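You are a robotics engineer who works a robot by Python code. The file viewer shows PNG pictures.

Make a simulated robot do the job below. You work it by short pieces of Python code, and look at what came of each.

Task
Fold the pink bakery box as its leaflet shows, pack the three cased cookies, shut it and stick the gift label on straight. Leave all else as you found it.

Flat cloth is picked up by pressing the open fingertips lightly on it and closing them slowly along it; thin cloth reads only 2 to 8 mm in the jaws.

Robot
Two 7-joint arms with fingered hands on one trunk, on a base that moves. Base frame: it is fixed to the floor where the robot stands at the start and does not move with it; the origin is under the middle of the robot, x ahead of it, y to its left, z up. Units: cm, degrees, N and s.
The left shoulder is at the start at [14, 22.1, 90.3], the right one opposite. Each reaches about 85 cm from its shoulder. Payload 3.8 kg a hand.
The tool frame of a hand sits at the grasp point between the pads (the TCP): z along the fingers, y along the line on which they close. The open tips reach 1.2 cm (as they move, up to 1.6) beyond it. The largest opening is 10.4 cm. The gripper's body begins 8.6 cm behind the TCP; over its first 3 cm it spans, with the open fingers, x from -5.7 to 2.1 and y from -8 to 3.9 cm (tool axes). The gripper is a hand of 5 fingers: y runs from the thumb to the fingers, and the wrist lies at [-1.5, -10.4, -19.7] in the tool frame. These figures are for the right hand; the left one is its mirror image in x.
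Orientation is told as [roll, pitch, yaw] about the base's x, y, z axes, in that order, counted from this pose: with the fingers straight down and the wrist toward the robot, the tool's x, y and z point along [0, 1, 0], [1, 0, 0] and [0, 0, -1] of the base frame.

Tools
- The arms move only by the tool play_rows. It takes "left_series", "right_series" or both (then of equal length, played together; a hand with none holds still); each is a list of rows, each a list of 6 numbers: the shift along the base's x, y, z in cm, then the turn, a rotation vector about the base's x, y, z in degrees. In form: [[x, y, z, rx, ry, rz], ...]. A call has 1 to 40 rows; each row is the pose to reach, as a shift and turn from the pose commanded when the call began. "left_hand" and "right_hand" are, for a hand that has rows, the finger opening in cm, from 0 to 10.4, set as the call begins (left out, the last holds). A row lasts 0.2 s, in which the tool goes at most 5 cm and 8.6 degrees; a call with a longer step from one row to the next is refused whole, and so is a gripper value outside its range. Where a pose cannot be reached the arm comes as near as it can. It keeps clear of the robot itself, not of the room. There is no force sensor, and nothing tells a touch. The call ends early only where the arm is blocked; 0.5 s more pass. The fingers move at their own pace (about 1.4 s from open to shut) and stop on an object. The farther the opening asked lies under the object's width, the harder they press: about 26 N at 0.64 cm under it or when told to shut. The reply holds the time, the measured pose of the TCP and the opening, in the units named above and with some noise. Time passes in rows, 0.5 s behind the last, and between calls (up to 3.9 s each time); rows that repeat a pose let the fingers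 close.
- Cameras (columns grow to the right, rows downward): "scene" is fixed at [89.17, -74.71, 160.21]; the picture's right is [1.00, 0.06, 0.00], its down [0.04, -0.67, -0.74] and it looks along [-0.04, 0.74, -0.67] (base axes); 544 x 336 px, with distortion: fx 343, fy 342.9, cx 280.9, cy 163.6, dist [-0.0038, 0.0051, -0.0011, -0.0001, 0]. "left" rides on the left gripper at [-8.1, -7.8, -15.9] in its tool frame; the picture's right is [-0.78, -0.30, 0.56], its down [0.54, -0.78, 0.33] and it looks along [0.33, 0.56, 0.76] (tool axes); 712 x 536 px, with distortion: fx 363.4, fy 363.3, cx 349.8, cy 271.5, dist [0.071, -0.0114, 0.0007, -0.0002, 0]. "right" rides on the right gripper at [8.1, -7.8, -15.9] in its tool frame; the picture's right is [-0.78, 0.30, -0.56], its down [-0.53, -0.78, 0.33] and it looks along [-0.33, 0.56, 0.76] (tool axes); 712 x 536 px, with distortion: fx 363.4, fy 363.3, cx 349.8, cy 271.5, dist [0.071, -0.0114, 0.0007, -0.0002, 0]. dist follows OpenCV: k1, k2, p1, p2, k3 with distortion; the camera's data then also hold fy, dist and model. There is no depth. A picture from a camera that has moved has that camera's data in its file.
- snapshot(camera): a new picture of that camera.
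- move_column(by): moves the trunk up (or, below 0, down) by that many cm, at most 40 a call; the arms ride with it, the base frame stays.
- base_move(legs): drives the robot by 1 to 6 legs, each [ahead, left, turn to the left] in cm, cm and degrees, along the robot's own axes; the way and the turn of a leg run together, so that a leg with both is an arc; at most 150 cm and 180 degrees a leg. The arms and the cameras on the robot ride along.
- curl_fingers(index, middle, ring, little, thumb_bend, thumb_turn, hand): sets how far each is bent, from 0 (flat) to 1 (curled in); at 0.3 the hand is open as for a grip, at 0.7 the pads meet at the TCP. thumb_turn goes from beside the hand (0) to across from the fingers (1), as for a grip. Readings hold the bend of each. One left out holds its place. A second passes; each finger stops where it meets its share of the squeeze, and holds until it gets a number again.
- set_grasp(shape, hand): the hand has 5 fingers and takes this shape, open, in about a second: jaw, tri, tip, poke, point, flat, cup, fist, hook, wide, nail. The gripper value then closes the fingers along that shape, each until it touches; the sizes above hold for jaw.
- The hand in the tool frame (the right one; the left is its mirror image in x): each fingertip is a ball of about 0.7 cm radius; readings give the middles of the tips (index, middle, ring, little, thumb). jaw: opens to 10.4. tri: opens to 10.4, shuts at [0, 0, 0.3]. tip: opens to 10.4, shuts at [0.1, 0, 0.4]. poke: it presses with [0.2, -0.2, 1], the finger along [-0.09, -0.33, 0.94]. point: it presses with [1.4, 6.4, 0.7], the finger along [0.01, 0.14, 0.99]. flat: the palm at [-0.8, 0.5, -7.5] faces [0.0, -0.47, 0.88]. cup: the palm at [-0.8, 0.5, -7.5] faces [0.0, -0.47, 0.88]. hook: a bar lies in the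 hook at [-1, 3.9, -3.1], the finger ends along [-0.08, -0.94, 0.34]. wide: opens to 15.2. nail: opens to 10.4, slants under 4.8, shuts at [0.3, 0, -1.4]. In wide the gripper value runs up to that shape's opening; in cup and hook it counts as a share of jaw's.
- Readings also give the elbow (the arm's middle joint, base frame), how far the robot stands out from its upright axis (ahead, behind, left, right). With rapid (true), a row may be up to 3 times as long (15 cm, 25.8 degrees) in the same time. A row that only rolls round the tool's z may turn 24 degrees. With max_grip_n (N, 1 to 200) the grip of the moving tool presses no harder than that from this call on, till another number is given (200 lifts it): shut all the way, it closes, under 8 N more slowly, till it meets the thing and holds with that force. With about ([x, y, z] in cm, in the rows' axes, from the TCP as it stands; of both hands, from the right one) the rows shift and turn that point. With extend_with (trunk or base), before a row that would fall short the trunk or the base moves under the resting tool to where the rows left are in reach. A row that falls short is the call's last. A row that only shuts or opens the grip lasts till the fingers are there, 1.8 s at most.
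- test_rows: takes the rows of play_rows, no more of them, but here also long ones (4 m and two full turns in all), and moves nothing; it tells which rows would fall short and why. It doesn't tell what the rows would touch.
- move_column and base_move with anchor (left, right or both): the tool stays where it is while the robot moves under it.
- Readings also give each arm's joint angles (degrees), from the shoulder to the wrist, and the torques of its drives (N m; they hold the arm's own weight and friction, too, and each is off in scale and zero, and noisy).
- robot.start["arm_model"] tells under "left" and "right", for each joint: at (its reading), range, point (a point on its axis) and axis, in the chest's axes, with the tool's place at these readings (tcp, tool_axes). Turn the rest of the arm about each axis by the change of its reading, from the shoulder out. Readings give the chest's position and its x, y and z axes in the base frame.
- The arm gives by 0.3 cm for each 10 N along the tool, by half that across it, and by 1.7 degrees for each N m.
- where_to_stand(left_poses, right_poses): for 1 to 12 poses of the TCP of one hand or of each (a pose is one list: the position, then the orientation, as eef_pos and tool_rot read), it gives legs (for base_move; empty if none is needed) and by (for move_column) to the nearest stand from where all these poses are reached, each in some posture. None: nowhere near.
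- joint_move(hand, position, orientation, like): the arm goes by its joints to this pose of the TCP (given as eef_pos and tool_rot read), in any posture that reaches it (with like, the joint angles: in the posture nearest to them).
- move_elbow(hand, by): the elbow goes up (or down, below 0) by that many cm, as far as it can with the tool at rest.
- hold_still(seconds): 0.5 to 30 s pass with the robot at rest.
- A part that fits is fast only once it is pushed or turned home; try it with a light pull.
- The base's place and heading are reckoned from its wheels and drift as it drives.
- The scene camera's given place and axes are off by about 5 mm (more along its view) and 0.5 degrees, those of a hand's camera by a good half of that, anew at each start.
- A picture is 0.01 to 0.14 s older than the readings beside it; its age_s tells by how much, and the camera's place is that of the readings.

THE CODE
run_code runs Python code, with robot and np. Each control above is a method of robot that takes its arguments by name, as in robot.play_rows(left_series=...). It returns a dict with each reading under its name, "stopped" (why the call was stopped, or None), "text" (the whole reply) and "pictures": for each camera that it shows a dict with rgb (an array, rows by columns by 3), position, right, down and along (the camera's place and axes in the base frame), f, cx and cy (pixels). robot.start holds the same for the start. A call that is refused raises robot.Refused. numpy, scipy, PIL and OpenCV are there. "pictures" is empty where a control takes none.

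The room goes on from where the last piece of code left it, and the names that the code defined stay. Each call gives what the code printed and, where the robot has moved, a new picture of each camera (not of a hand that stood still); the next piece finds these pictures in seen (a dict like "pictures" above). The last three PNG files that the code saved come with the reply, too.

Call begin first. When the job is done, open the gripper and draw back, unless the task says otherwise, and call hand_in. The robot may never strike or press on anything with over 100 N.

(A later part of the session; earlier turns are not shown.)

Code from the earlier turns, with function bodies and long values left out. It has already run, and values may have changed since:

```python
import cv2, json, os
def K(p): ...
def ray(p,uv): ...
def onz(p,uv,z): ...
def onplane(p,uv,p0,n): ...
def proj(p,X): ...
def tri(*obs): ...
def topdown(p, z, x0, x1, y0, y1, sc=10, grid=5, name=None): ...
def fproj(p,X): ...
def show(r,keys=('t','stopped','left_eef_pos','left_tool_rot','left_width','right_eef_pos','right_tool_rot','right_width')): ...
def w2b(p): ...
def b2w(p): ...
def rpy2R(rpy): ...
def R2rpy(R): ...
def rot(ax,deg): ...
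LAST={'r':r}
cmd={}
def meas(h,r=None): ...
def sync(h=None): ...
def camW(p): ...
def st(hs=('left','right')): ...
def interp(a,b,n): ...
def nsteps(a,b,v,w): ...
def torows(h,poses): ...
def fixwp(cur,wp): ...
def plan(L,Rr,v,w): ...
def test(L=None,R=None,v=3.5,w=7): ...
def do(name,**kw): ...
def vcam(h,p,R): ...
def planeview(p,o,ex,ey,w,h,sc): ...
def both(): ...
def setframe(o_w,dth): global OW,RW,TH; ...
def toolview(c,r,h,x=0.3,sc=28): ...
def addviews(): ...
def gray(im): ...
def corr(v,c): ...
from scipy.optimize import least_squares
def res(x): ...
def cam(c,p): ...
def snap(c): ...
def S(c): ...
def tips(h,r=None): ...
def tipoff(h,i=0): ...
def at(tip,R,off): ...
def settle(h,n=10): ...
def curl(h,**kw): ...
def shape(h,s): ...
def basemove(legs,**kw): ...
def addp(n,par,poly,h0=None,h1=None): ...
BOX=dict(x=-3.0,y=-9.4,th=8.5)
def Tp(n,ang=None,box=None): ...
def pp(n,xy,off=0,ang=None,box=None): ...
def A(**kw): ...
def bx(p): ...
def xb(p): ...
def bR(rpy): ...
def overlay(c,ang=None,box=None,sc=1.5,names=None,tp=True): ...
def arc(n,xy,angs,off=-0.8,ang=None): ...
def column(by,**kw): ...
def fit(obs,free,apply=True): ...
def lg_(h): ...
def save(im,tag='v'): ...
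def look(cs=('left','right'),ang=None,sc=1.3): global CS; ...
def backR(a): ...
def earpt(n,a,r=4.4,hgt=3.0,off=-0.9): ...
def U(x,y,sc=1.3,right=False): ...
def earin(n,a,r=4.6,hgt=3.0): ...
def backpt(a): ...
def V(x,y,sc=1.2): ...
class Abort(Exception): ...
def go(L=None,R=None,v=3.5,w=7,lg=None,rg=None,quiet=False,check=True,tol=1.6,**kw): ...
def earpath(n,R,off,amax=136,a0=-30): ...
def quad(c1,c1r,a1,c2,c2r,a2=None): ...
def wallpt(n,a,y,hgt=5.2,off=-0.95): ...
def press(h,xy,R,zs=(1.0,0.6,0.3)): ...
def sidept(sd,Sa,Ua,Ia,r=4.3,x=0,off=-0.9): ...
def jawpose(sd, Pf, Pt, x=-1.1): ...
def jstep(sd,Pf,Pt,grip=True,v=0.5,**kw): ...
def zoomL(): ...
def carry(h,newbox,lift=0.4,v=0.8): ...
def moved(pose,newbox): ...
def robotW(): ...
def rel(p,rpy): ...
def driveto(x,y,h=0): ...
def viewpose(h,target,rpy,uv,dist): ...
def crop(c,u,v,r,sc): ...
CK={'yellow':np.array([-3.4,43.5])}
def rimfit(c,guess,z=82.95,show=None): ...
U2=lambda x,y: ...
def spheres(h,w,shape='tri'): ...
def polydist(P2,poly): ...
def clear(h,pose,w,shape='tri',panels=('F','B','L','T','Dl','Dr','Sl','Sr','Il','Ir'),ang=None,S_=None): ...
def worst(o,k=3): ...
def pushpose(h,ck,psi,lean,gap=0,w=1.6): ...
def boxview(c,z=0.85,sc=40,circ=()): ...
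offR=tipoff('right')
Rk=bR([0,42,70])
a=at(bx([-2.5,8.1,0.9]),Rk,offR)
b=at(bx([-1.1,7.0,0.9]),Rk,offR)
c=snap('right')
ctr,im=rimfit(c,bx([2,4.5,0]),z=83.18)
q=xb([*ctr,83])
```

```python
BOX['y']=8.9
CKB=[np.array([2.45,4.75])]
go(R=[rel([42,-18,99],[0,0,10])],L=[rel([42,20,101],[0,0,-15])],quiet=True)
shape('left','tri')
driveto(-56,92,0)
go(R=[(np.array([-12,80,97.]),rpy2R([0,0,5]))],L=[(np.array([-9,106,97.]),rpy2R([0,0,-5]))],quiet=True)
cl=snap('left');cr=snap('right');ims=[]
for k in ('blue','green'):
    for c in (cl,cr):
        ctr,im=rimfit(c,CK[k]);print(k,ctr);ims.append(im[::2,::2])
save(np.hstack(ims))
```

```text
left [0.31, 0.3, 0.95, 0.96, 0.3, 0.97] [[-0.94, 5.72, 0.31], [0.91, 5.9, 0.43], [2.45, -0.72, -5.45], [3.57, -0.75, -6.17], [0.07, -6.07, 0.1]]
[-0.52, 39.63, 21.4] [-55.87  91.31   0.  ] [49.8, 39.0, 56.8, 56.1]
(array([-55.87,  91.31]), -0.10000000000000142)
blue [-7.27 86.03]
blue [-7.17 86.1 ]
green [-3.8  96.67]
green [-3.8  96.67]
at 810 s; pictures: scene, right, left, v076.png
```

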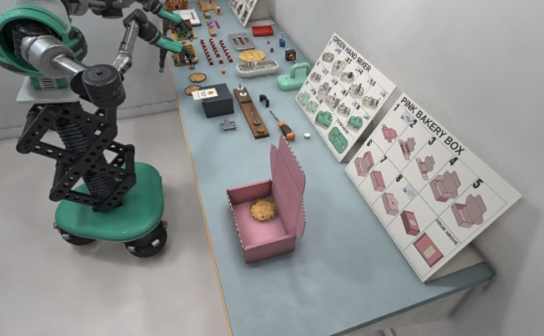

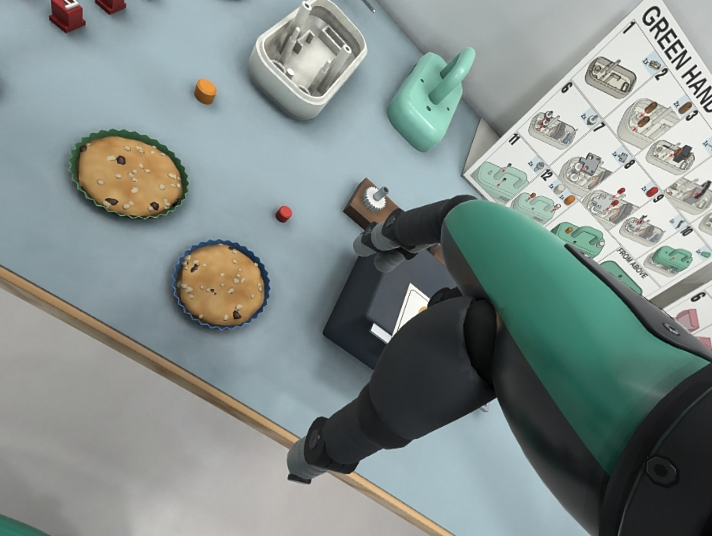

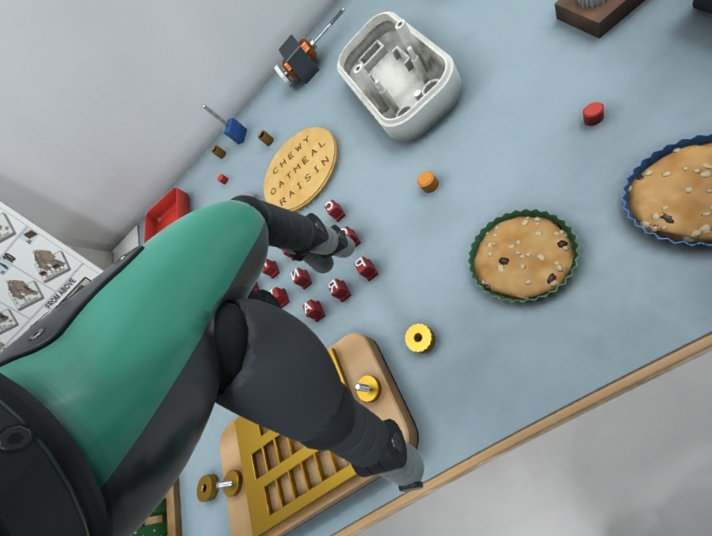

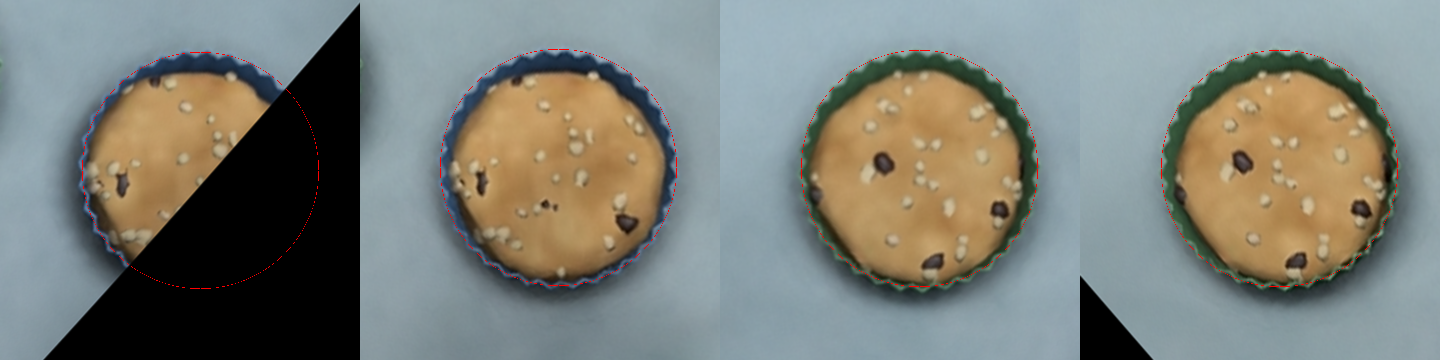

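```python
print(onz(cl,(428,184),82.6),onz(cl,(593,116),82.6),onz(cl,(420,338),82.6))
def G(h,wps,**kw):
    if 'g' in kw: kw['lg' if h=='left' else 'rg']=kw.pop('g')
    return go(**{'L' if h=='left' else 'R':wps},**kw)
def pick(h,ctr,R):
    P=lambda z:(np.array([ctr[0],ctr[1],z]),R)
    G(h,[P(90)],g=9.7,quiet=True,max_grip_n=200)
    G(h,[P(84.2)],v=1.2,quiet=True)
    save(snap(h)['rgb'])
    for z in (83.6,83.4,83.25,83.1):
        r=G(h,[P(z)],v=0.4,quiet=True);m=meas(h)[0];print(z,m,r[h+'_joint torques'][:4])
        if m[2]-z>0.1: break
    zc=m[2]+0.08
    G(h,[P(zc+0.03)],g=8.5,v=0.4,quiet=True,max_grip_n=5)
    G(h,[P(zc)],g=0,quiet=True,max_grip_n=5)
    r=do('hold_still',seconds=1.5);print(r[h+'_width'],r[h+'_fingertips'],meas(h)[0])
    return P,zc
go(R=[(np.array([-16,68,100.]),rpy2R([0,0,10]))],quiet=True)
P,zc=pick('left',np.array([-3.8,96.67]),rpy2R([0,0,0]))
```

```text
[ 8.12 98.47 82.6 ] [ 2.36 85.7  82.6 ] [ -4.91 107.31  82.6 ]
83.6 [-3.79 96.77 83.67] [14.19, 0.44, 6.63, 3.35]
83.4 [-3.63 96.86 83.46] [14.1, 0.64, 6.7, 3.66]
83.25 [-3.67 96.73 83.33] [14.15, -0.33, 6.34, 3.22]
83.1 [-3.67 96.72 83.33] [14.41, 0.19, 6.48, 3.37]
7.33 [[-0.9, 4.28, 0.38], [0.9, 4.3, 0.44], [2.53, -0.61, -6.37], [3.69, -0.64, -6.91], [0.05, -4.42, 0.31]] [-3.71 96.67 83.58]
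at 826 s; pictures: scene, right, left, v077.png
```

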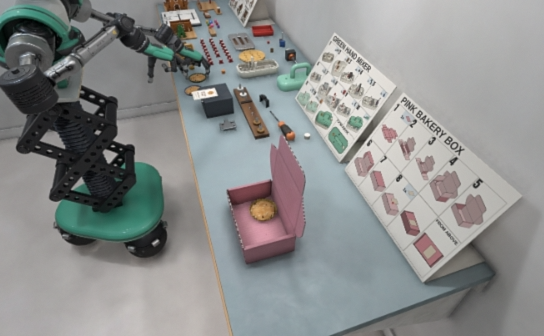

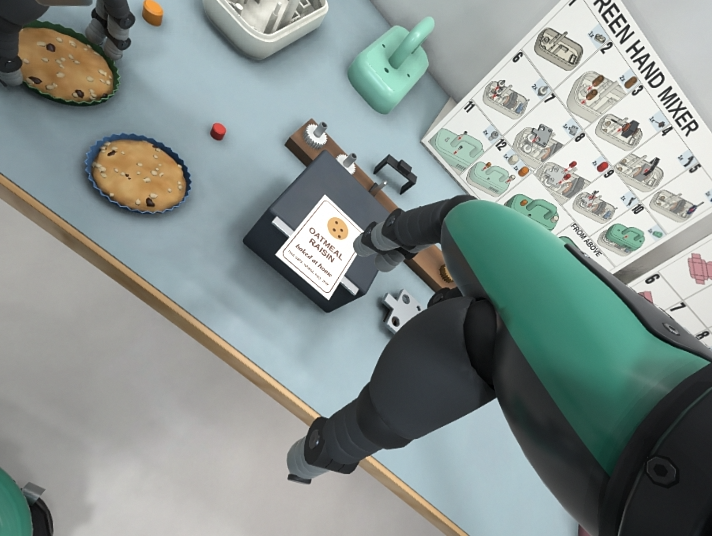

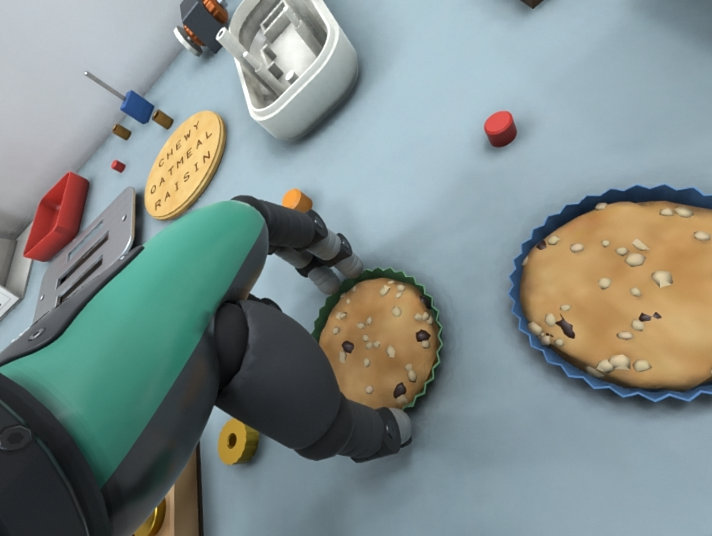

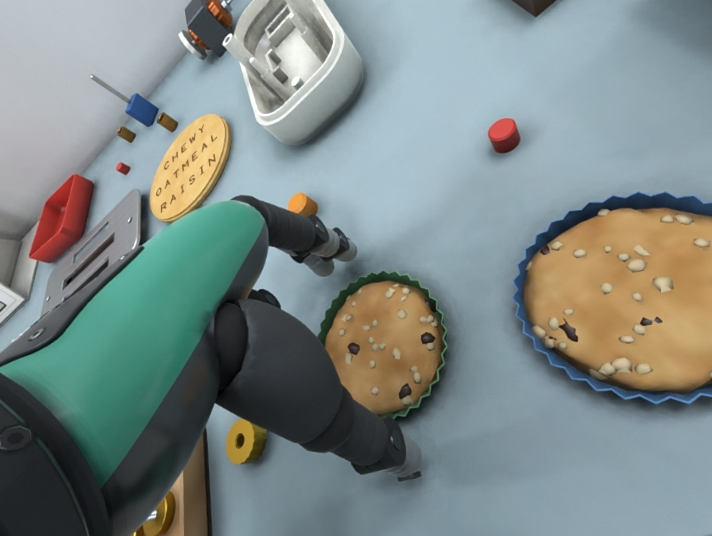

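```python
G('left',[P(zc)],g=8.4,quiet=True);do('hold_still',seconds=0.5)
G('left',[P(83.25)],v=0.3,quiet=True);print(meas('left')[0])
G('left',[P(83.25)],g=0,quiet=True,max_grip_n=5)
r=do('hold_still',seconds=1.5);print(r['left_width'],r['left_fingertips'],meas('left')[0])
ZL=meas('left')[0][2]
G('left',[P(84.8)],v=0.5,quiet=True)
r=G('left',[P(87)],v=1.0);print(r['left_fingertips'])
```

```text
[-3.73 96.84 83.33]
7.4 [[-0.78, 4.4, 0.39], [0.91, 4.47, 0.41], [2.53, -0.63, -6.39], [3.68, -0.61, -6.9], [-0.01, -4.49, 0.34]] [-3.73 96.84 83.34]
left p [-3.63 96.77 87.01] rpy [ 0.  -0.1 -0.1] w 7.47 | dev [0.17 0.1  0.01] [-0.  -0.1 -0.1] q [ 56  31 -60 109  25 -88  61]
t 837.3 stopped None
[[-0.88, 4.36, 0.38], [0.91, 4.47, 0.41], [2.47, -0.49, -6.44], [3.68, -0.61, -6.9], [-0.01, -4.49, 0.34]]
at 837 s; pictures: scene, left
```

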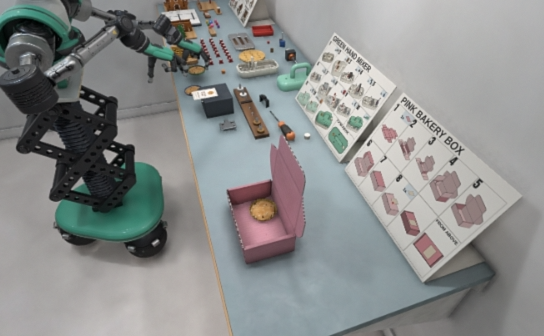

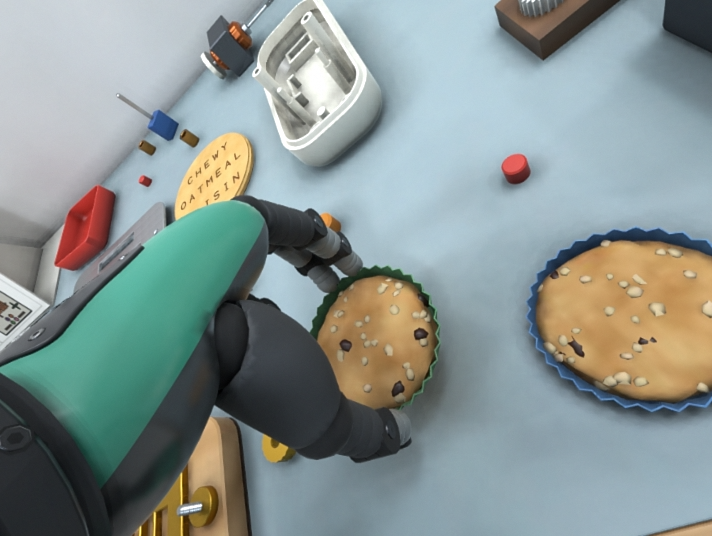

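```python
R00=rpy2R([0,0,0])
G('left',[(np.array([-4,97,96.]),R00),(np.array([-7,114,97.]),R00)],v=2.5,quiet=True)
G('right',[(np.array([-7.2,86.1,96.]),R00)],quiet=True)
def pick(h,ctr,R):
    P=lambda z:(np.array([ctr[0],ctr[1],z]),R)
    G(h,[P(90)],g=9.7,quiet=True,max_grip_n=200)
    G(h,[P(84.2)],v=1.2,quiet=True)
    for z in (83.6,83.4,83.25,83.1,82.95):
        r=G(h,[P(z)],v=0.4,quiet=True);m=meas(h)[0];print(z,m,r[h+'_joint torques'][:4])
        if m[2]-z>0.12: break
    zc=m[2]
    G(h,[P(zc+0.03)],g=8.5,v=0.4,quiet=True,max_grip_n=5)
    G(h,[P(zc-0.03)],g=0,quiet=True,max_grip_n=5)
    r=do('hold_still',seconds=1.5);print(r[h+'_width'],r[h+'_fingertips'],meas(h)[0])
    return P,meas(h)[0][2]
P,ZR=pick('right',np.array([-7.2,86.1]),R00)
G('right',[P(84.8)],v=0.5,quiet=True)
r=G('right',[P(87)],v=1.0);print(r['right_fingertips'],r['left_width'])
```

```text
83.6 [-7.23 86.06 83.52] [12.71, -0.15, 7.02, 2.68]
83.4 [-7.34 86.21 83.48] [12.5, -0.37, 7.15, 2.69]
83.25 [-7.33 86.18 83.24] [12.69, -0.07, 7.12, 2.79]
83.1 [-7.26 86.02 83.05] [12.23, -0.07, 6.81, 3.1]
82.95 [-7.23 86.02 83.03] [11.58, -0.04, 6.15, 2.48]
8.52 [[0.98, 4.95, 0.44], [-0.88, 5.09, 0.42], [-2.55, -0.7, -5.48], [-3.67, -0.77, -6.2], [0.05, -5.04, 0.32]] [-7.16 86.08 83.02]
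right p [-7.34 86.12 86.86] rpy [-0.  -0.3  0.1] w 8.54 | dev [-0.14  0.02 -0.14] [ 0.  -0.3  0.1] q [ 72  38 -80 116  34 -84  76]
t 860.4 stopped None
[[0.98, 4.95, 0.44], [-0.92, 4.93, 0.4], [-2.55, -0.7, -5.48], [-3.67, -0.77, -6.2], [0.05, -5.04, 0.32]] 7.48
at 861 s; pictures: scene, right, left
```

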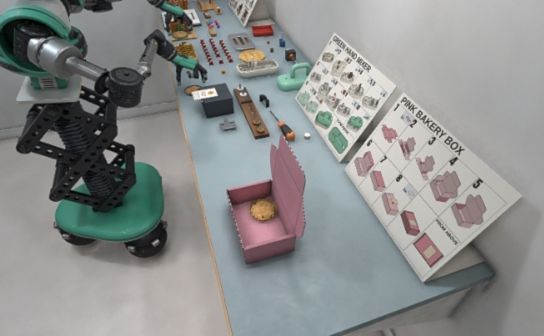

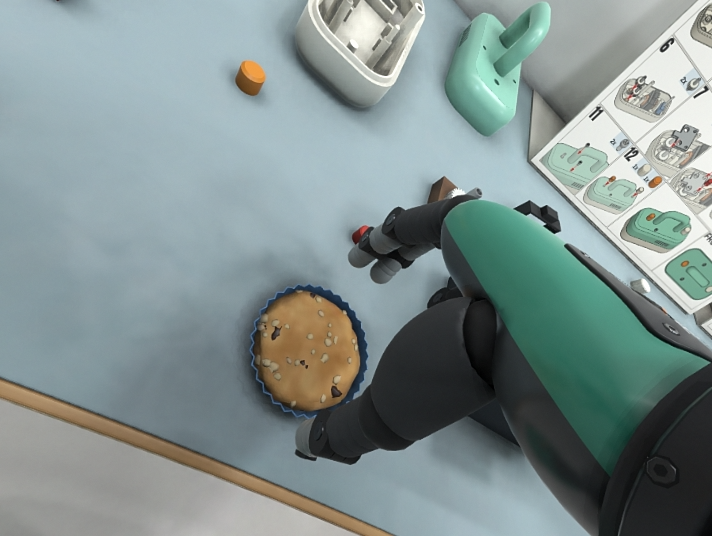

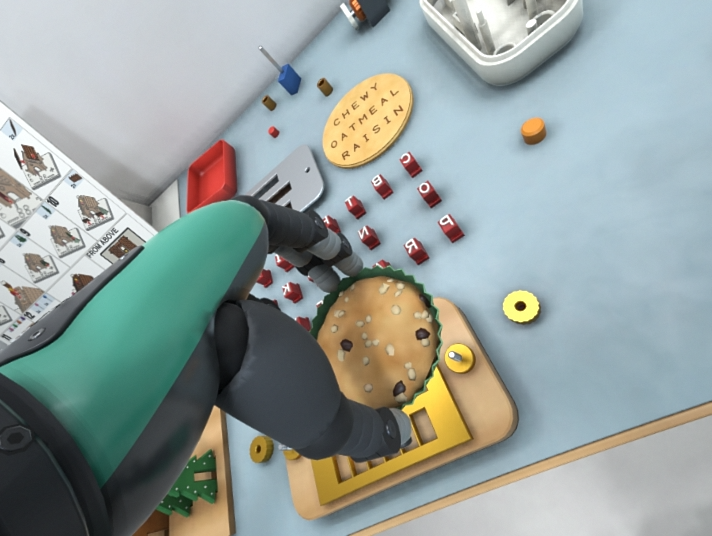

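```python
ctr,im=rimfit(snap('right'),np.array([-7.2,86.1]));print(ctr)
P=lambda z:(np.array([ctr[0],ctr[1],z]),R00)
G('right',[P(86.5)],g=9.3,quiet=True)
G('right',[P(84)],v=1,quiet=True)
G('right',[P(83.2)],v=0.4,quiet=True);print(meas('right')[0])
G('right',[P(83.2)],g=0,quiet=True,max_grip_n=5)
r=do('hold_still',seconds=1.5);print(r['right_width'],r['right_fingertips'],meas('right')[0],r['left_width'])
```

```text
[-7.3 86.1]
[-7.12 86.07 83.33]
7.24 [[0.92, 4.08, 0.47], [-0.87, 4.1, 0.36], [-2.48, -0.47, -6.4], [-3.75, -0.61, -6.9], [0.02, -4.81, 0.28]] [-7.13 86.08 83.32] 0.02
at 869 s; pictures: scene, right, left
```

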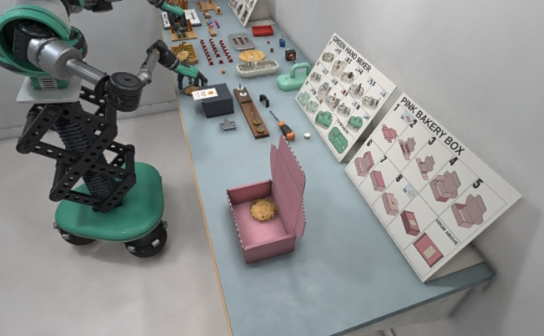

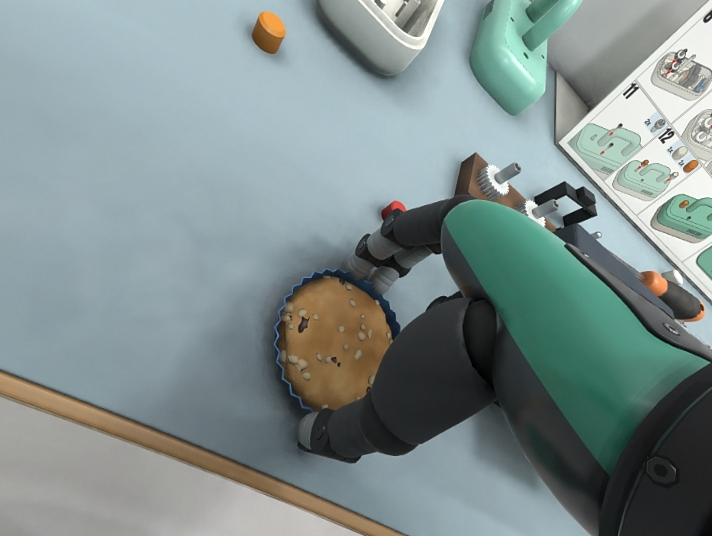

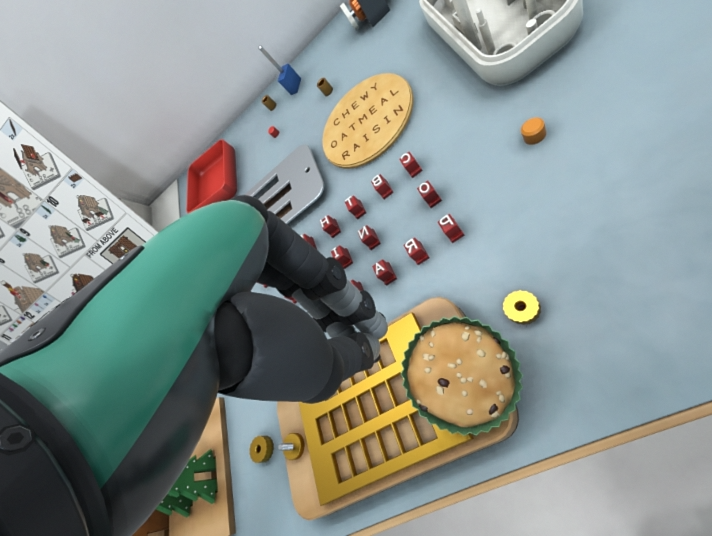

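```python
c1=snap('left')
G('left',[(np.array([-14,116,92.]),rpy2R([0,-12,-25]))],g=9.7,v=2.5,quiet=True)
c2=snap('left')
G('left',[(np.array([-9,122,97.]),rpy2R([0,0,-15]))],v=2.5,quiet=True)
c3=snap('left')
save(c2['rgb'])
save(np.hstack([crop(c,*proj(c,[[-7,113,85]])[0].astype(int),85,3.6) for c in (c1,c2,c3)]))
```

```text
at 875 s; pictures: scene, left, v078.png, v079.png
```

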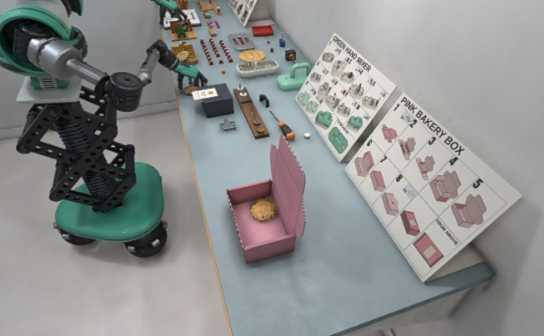

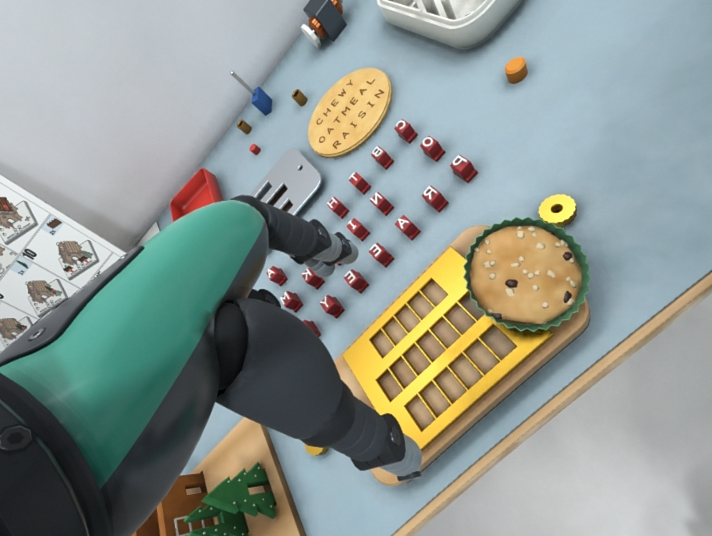

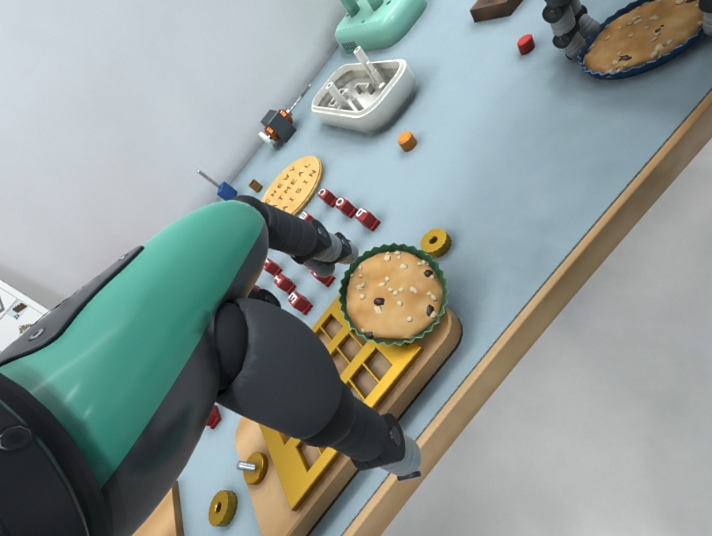

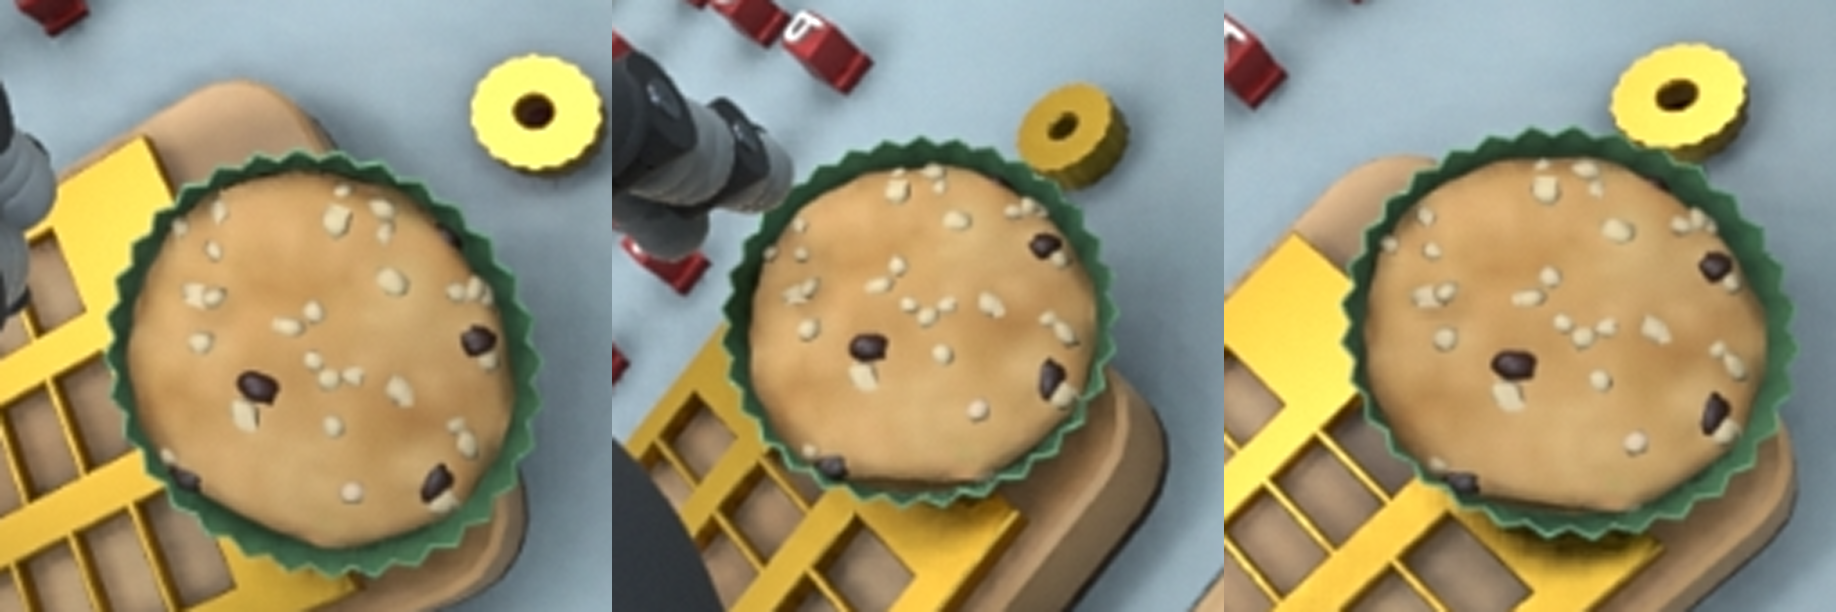

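```python
def greenrim(c,guess,r=85):
    u,v=proj(c,[guess])[0].astype(int)
    im=cv2.resize(c['rgb'][v-r:v+r,u-r:u+r],None,fx=3,fy=3,interpolation=cv2.INTER_CUBIC)
    hsv=cv2.cvtColor(im,cv2.COLOR_RGB2HSV)
    m=((hsv[...,0]>50)&(hsv[...,0]<85)&(hsv[...,1]>50)).astype(np.uint8)
    m=cv2.morphologyEx(m,cv2.MORPH_OPEN,np.ones((3,3),np.uint8))
    n,lab,stt,_=cv2.connectedComponentsWithStats(cv2.dilate(m,np.ones((7,7),np.uint8)))
    k=1+stt[1:,4].argmax();pts=np.argwhere((lab==k)&(m>0))[:,::-1]
    hull=cv2.convexHull(pts.astype(np.int32))[:,0]
    return (hull+.5)/3-.5+[u-r,v-r]
obs=[(c,greenrim(c,[-7,113,85])) for c in (c1,c2,c3)]
def nrm(x): n=np.array([x[3],x[4],1.]);return n/np.linalg.norm(n)
def res(x):
    n=nrm(x);o_=[]
    for c,P_ in obs:
        for uv in P_:
            o,d=ray(c,uv);X=o+d*((x[:3]-o)@n)/(d@n);o_.append(np.linalg.norm(X-x[:3])-x[5])
    return np.array(o_)
s_=least_squares(res,[-7,113,85.5,0,0,4.0],loss='soft_l1',f_scale=0.05);xg=s_.x;ng=nrm(xg)
print(xg,ng,np.degrees(np.arccos(ng[2])),np.abs(res(xg)).mean(),[len(o[1]) for o in obs])
# frame top and board
print('frame corner',tri((c1,(412,313)),(c3,(450,248))),tri((c2,(421,347)),(c3,(552,339))))
print('nut',tri((c1,(521,306)),(c2,(434.5,239)),(c3,(557,208))))
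save(np.hstack([topdown(c,84.2,-16,6,102,128,sc=30,grid=2) for c in (c1,c3)]))
```

```text
[ -8.23 112.99  86.5   -0.45  -0.27   3.98] [-0.4  -0.24  0.89] 27.55301939403187 0.051858742443680446 [40, 37, 42]
frame corner (array([ -1.22, 114.96,  83.87]), [0.04, 0.04]) (array([-12.08, 115.06,  84.78]), [0.15, 0.15])
nut (array([ -4.84, 107.23,  82.77]), [0.09, 0.04, 0.04])
at 875 s; pictures: v080.png
```

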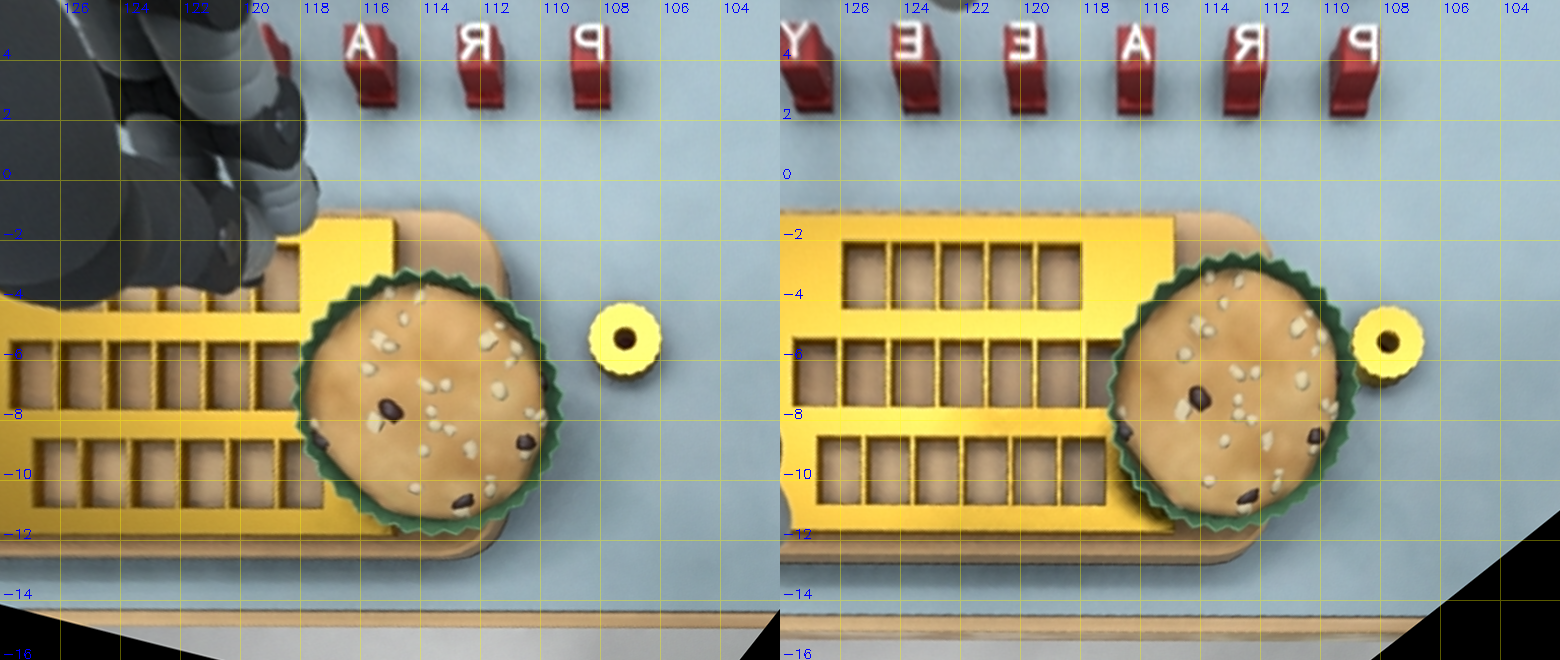

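```python
G('right',[cmd['right']],g=9.3,quiet=True);do('hold_still',seconds=0.6)
p,R=cmd['right']
G('right',[(p+[0,0,5],R)],v=1.5,quiet=True)
G('right',[(np.array([-10,84,97.]),R),(np.array([-14,68,99.]),R)],quiet=True)
tz=-ng;ty=np.cross([0,0,1],ng);ty/=np.linalg.norm(ty)
if ty[1]>0: ty=-ty
tx=np.cross(ty,tz);Rgr=np.stack([tx,ty,tz],1);print(R2rpy(Rgr),ty)
# finger ball centres 0.3 above the cookie's bottom; rim is 0.82 above it
Pg=xg[:3]-ng*0.55-Rgr@np.array([0,0,0.38]);print(Pg)
sp=spheres('left',9.6);X=Pg+sp[:,:3]@Rgr.T;i=(X[:,2]-sp[:,3]).argmin();print('lowest',X[i],sp[i])
test(L=[(Pg+ng*9,Rgr),(Pg,Rgr)])
G('left',[(Pg+ng*9+[0,0,2],Rgr),(Pg+ng*3.5,Rgr)],v=2,g=9.7)
c=snap('left')
def drawcircle(c,ctr,n,r=3.98,sc=2):
    im=cv2.resize(c['rgb'],None,fx=sc,fy=sc,interpolation=cv2.INTER_CUBIC)
    a=np.cross(n,[1,0,0]);a/=np.linalg.norm(a);b=np.cross(n,a);t=np.linspace(0,2*np.pi,60)
    uv=fproj(c,ctr+r*(np.cos(t)[:,None]*a+np.sin(t)[:,None]*b))
    cv2.polylines(im,[((uv+.5)*sc).astype(np.int32)],True,(255,0,0),1);return im
save(drawcircle(c,xg[:3],ng))
```

```text
[ 27.55   0.   -59.14] [ 0.51 -0.86  0.  ]
[ -8.16 113.03  86.35]
lowest [ -5.86 108.    85.58] [-0.9  5.5  0.4  0.7]
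every row is in reach
left fingertips at the last pose, as now bent (base frame): [[39.8, 73.7, 85.6], [41.0, 74.8, 86.5], [35.2, 77.6, 92.5], [35.5, 78.2, 93.5], [31.6, 81.0, 86.1]]
left p [ -9.48 112.31  89.4 ] rpy [ 27.4   0.1 -59. ] w 9.78 | dev [ 0.07  0.11 -0.06] [0.  0.2 0.1] q [ 27  71 -32 132  50 -54 -13]
t 883.5 stopped None
at 884 s; pictures: scene, right, left, v081.png
```

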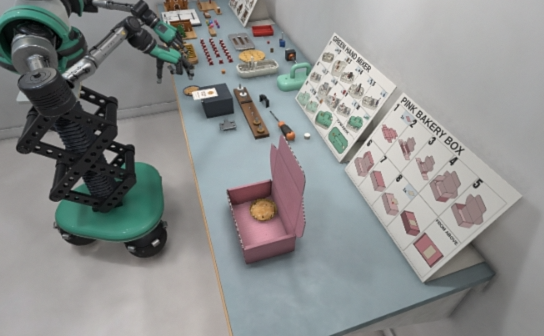

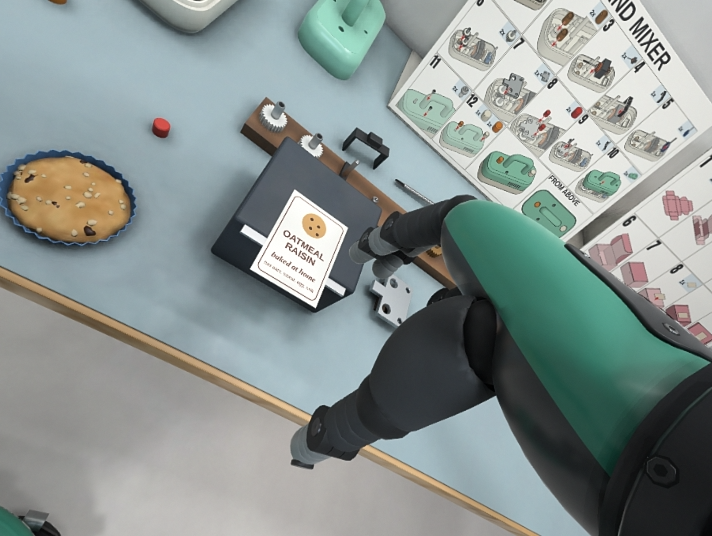

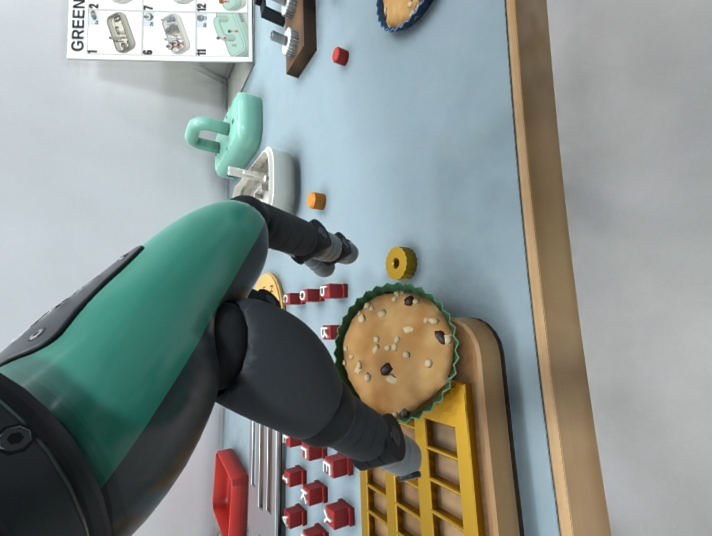

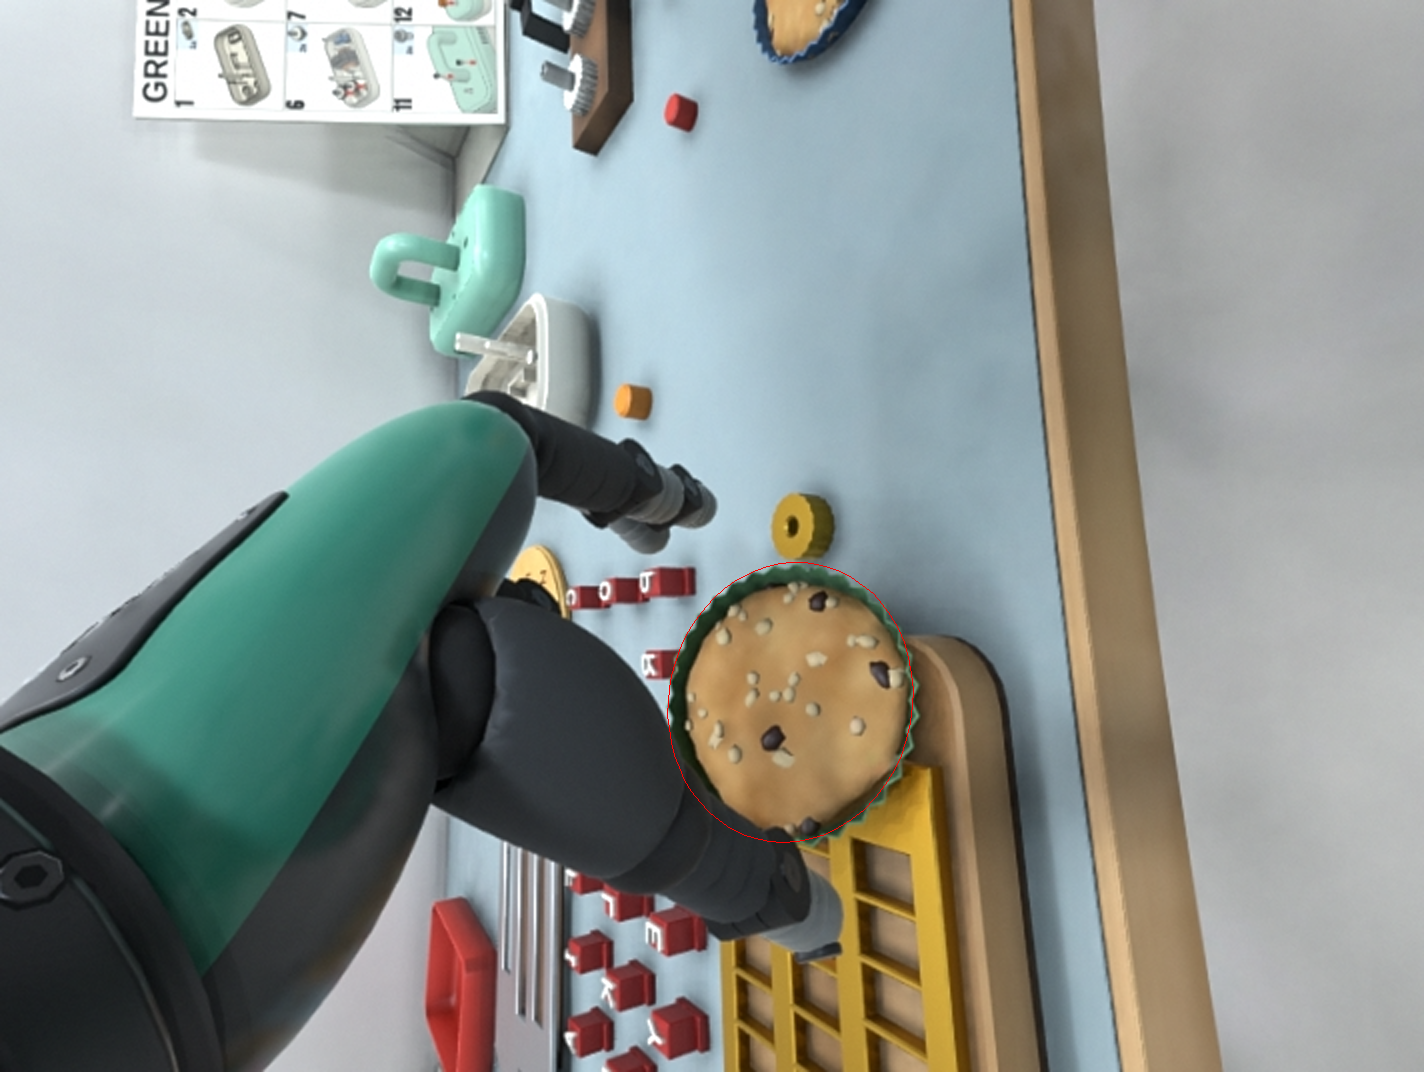

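```python
obs.append((c,greenrim(c,xg[:3])))
ok=lambda P_: P_
obs[-1]=(c,np.array([uv for uv in obs[-1][1] if not (uv[0]<392 and uv[1]>372)]))
s_=least_squares(res,xg,loss='soft_l1',f_scale=0.05);xg=s_.x;ng=nrm(xg);print(xg,ng)
Pg=xg[:3]-ng*0.58-Rgr@np.array([0,0,0.38]);print(Pg)
G('left',[(Pg,Rgr)],v=0.6)
G('left',[(Pg,Rgr)],g=8.4,quiet=True,max_grip_n=4);do('hold_still',seconds=0.5)
c=snap('left');save(drawcircle(c,xg[:3],ng,sc=1.5))
G('left',[(Pg,Rgr)],g=0,quiet=True,max_grip_n=4)
r=do('hold_still',seconds=1.5);print(r['left_width'],r['left_fingertips'],meas('left')[0])
c=snap('left');save(drawcircle(c,xg[:3],ng,sc=1.5))
```

```text
[ -8.21 113.02  86.41  -0.47  -0.25   4.  ] [-0.41 -0.22  0.88]
[ -8.12 113.06  86.23]
left p [ -7.87 113.17  86.23] rpy [ 27.3   0.1 -59. ] w 9.78 | dev [ 0.25  0.11 -0.  ] [-0.   0.3  0.1] q [ 26  68 -34 126  48 -50 -16]
t 885.3 stopped None
7.94 [[-0.77, 5.0, 0.52], [0.9, 4.55, 0.38], [2.49, -0.58, -6.22], [3.73, -0.66, -6.8], [0.07, -4.1, 0.45]] [ -7.88 113.17  86.25]
at 889 s; pictures: scene, left, v082.png, v083.png
```

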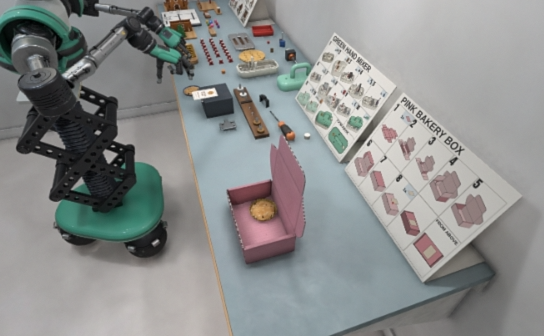

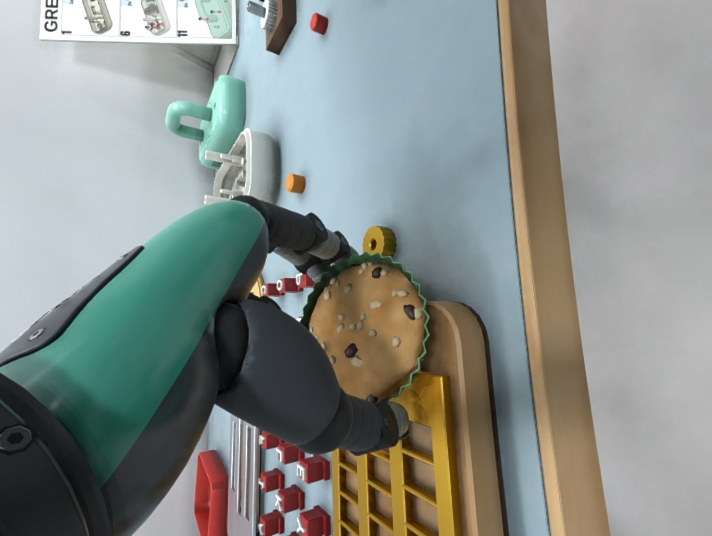

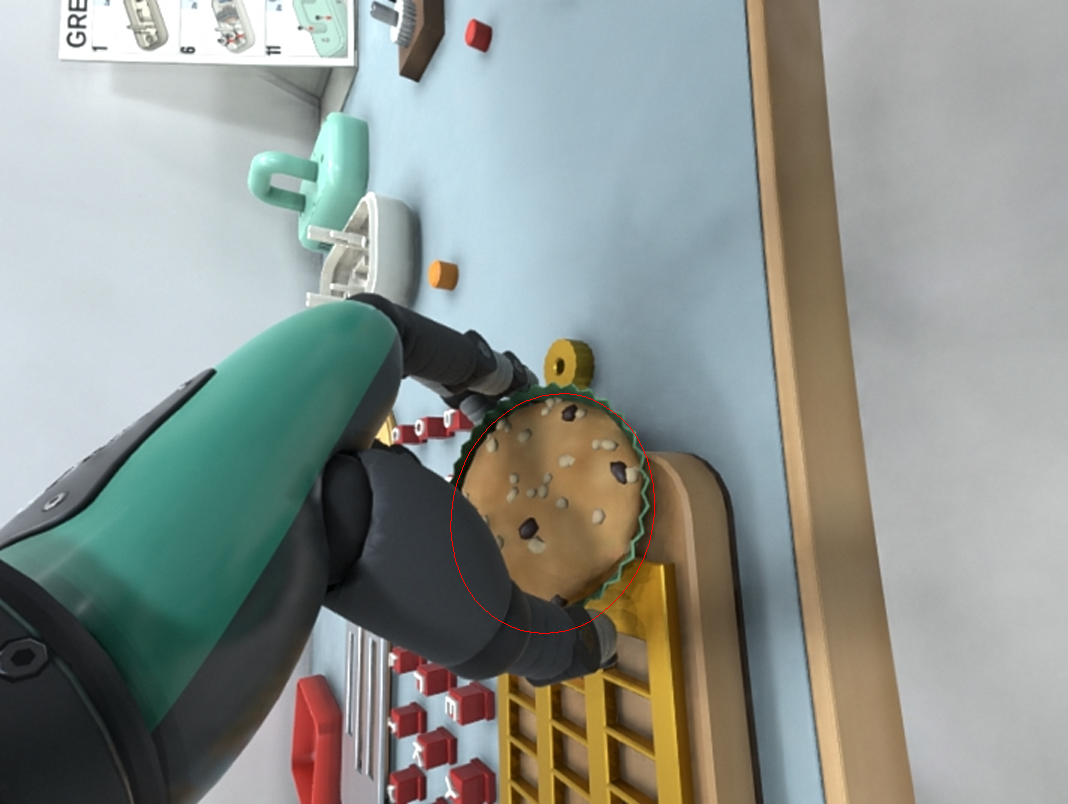

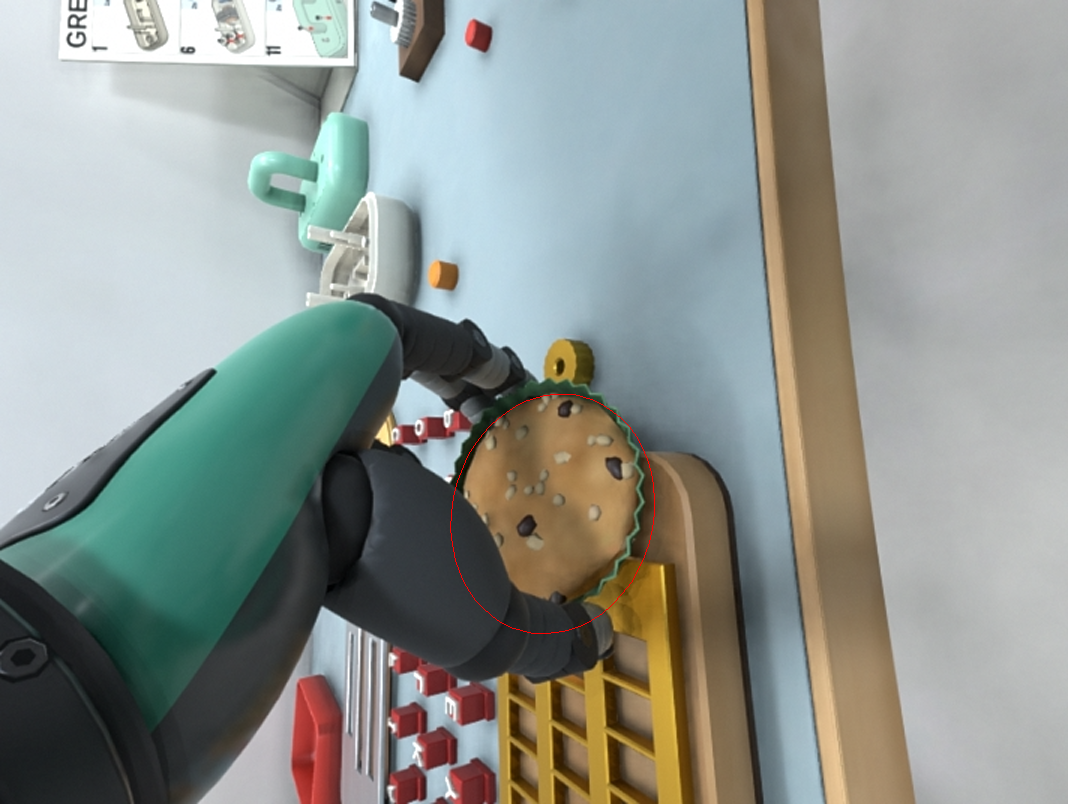

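```python
def fitrim1(c,guess,n0,keep,R=None):
    P_=np.array([uv for uv in greenrim(c,guess) if keep(uv)])
    def rs(x):
        n=np.array([x[3],x[4],1.]);n/=np.linalg.norm(n);o_=[]
        for uv in P_:
            o,d=ray(c,uv);X=o+d*((x[:3]-o)@n)/(d@n);o_.append(np.linalg.norm(X-x[:3])-3.99)
        return np.array(o_)
    s=least_squares(rs,[*guess,n0[0]/n0[2],n0[1]/n0[2]],loss='soft_l1',f_scale=0.05);n=np.array([s.x[3],s.x[4],1]);n/=np.linalg.norm(n)
    return s.x[:3],n,np.abs(rs(s.x)).mean(),len(P_)
c=snap('left')
X,n,e,k=fitrim1(c,xg[:3],ng,lambda uv: not(uv[0]<380 and uv[1]>322))
p,R=meas('left');print(X,n,e,k,'tool',(X-p)@R,n@R)
save(drawcircle(c,X,n,sc=2)[400:950,450:1000].repeat(2,0).repeat(2,1))
```

```text
[ -7.78 112.45  86.31] [-0.4  -0.11  0.91] 0.026442492943678175 28 tool [-0.22  0.67 -0.19] [ 0.06 -0.12 -0.99]
at 889 s; pictures: v084.png
```

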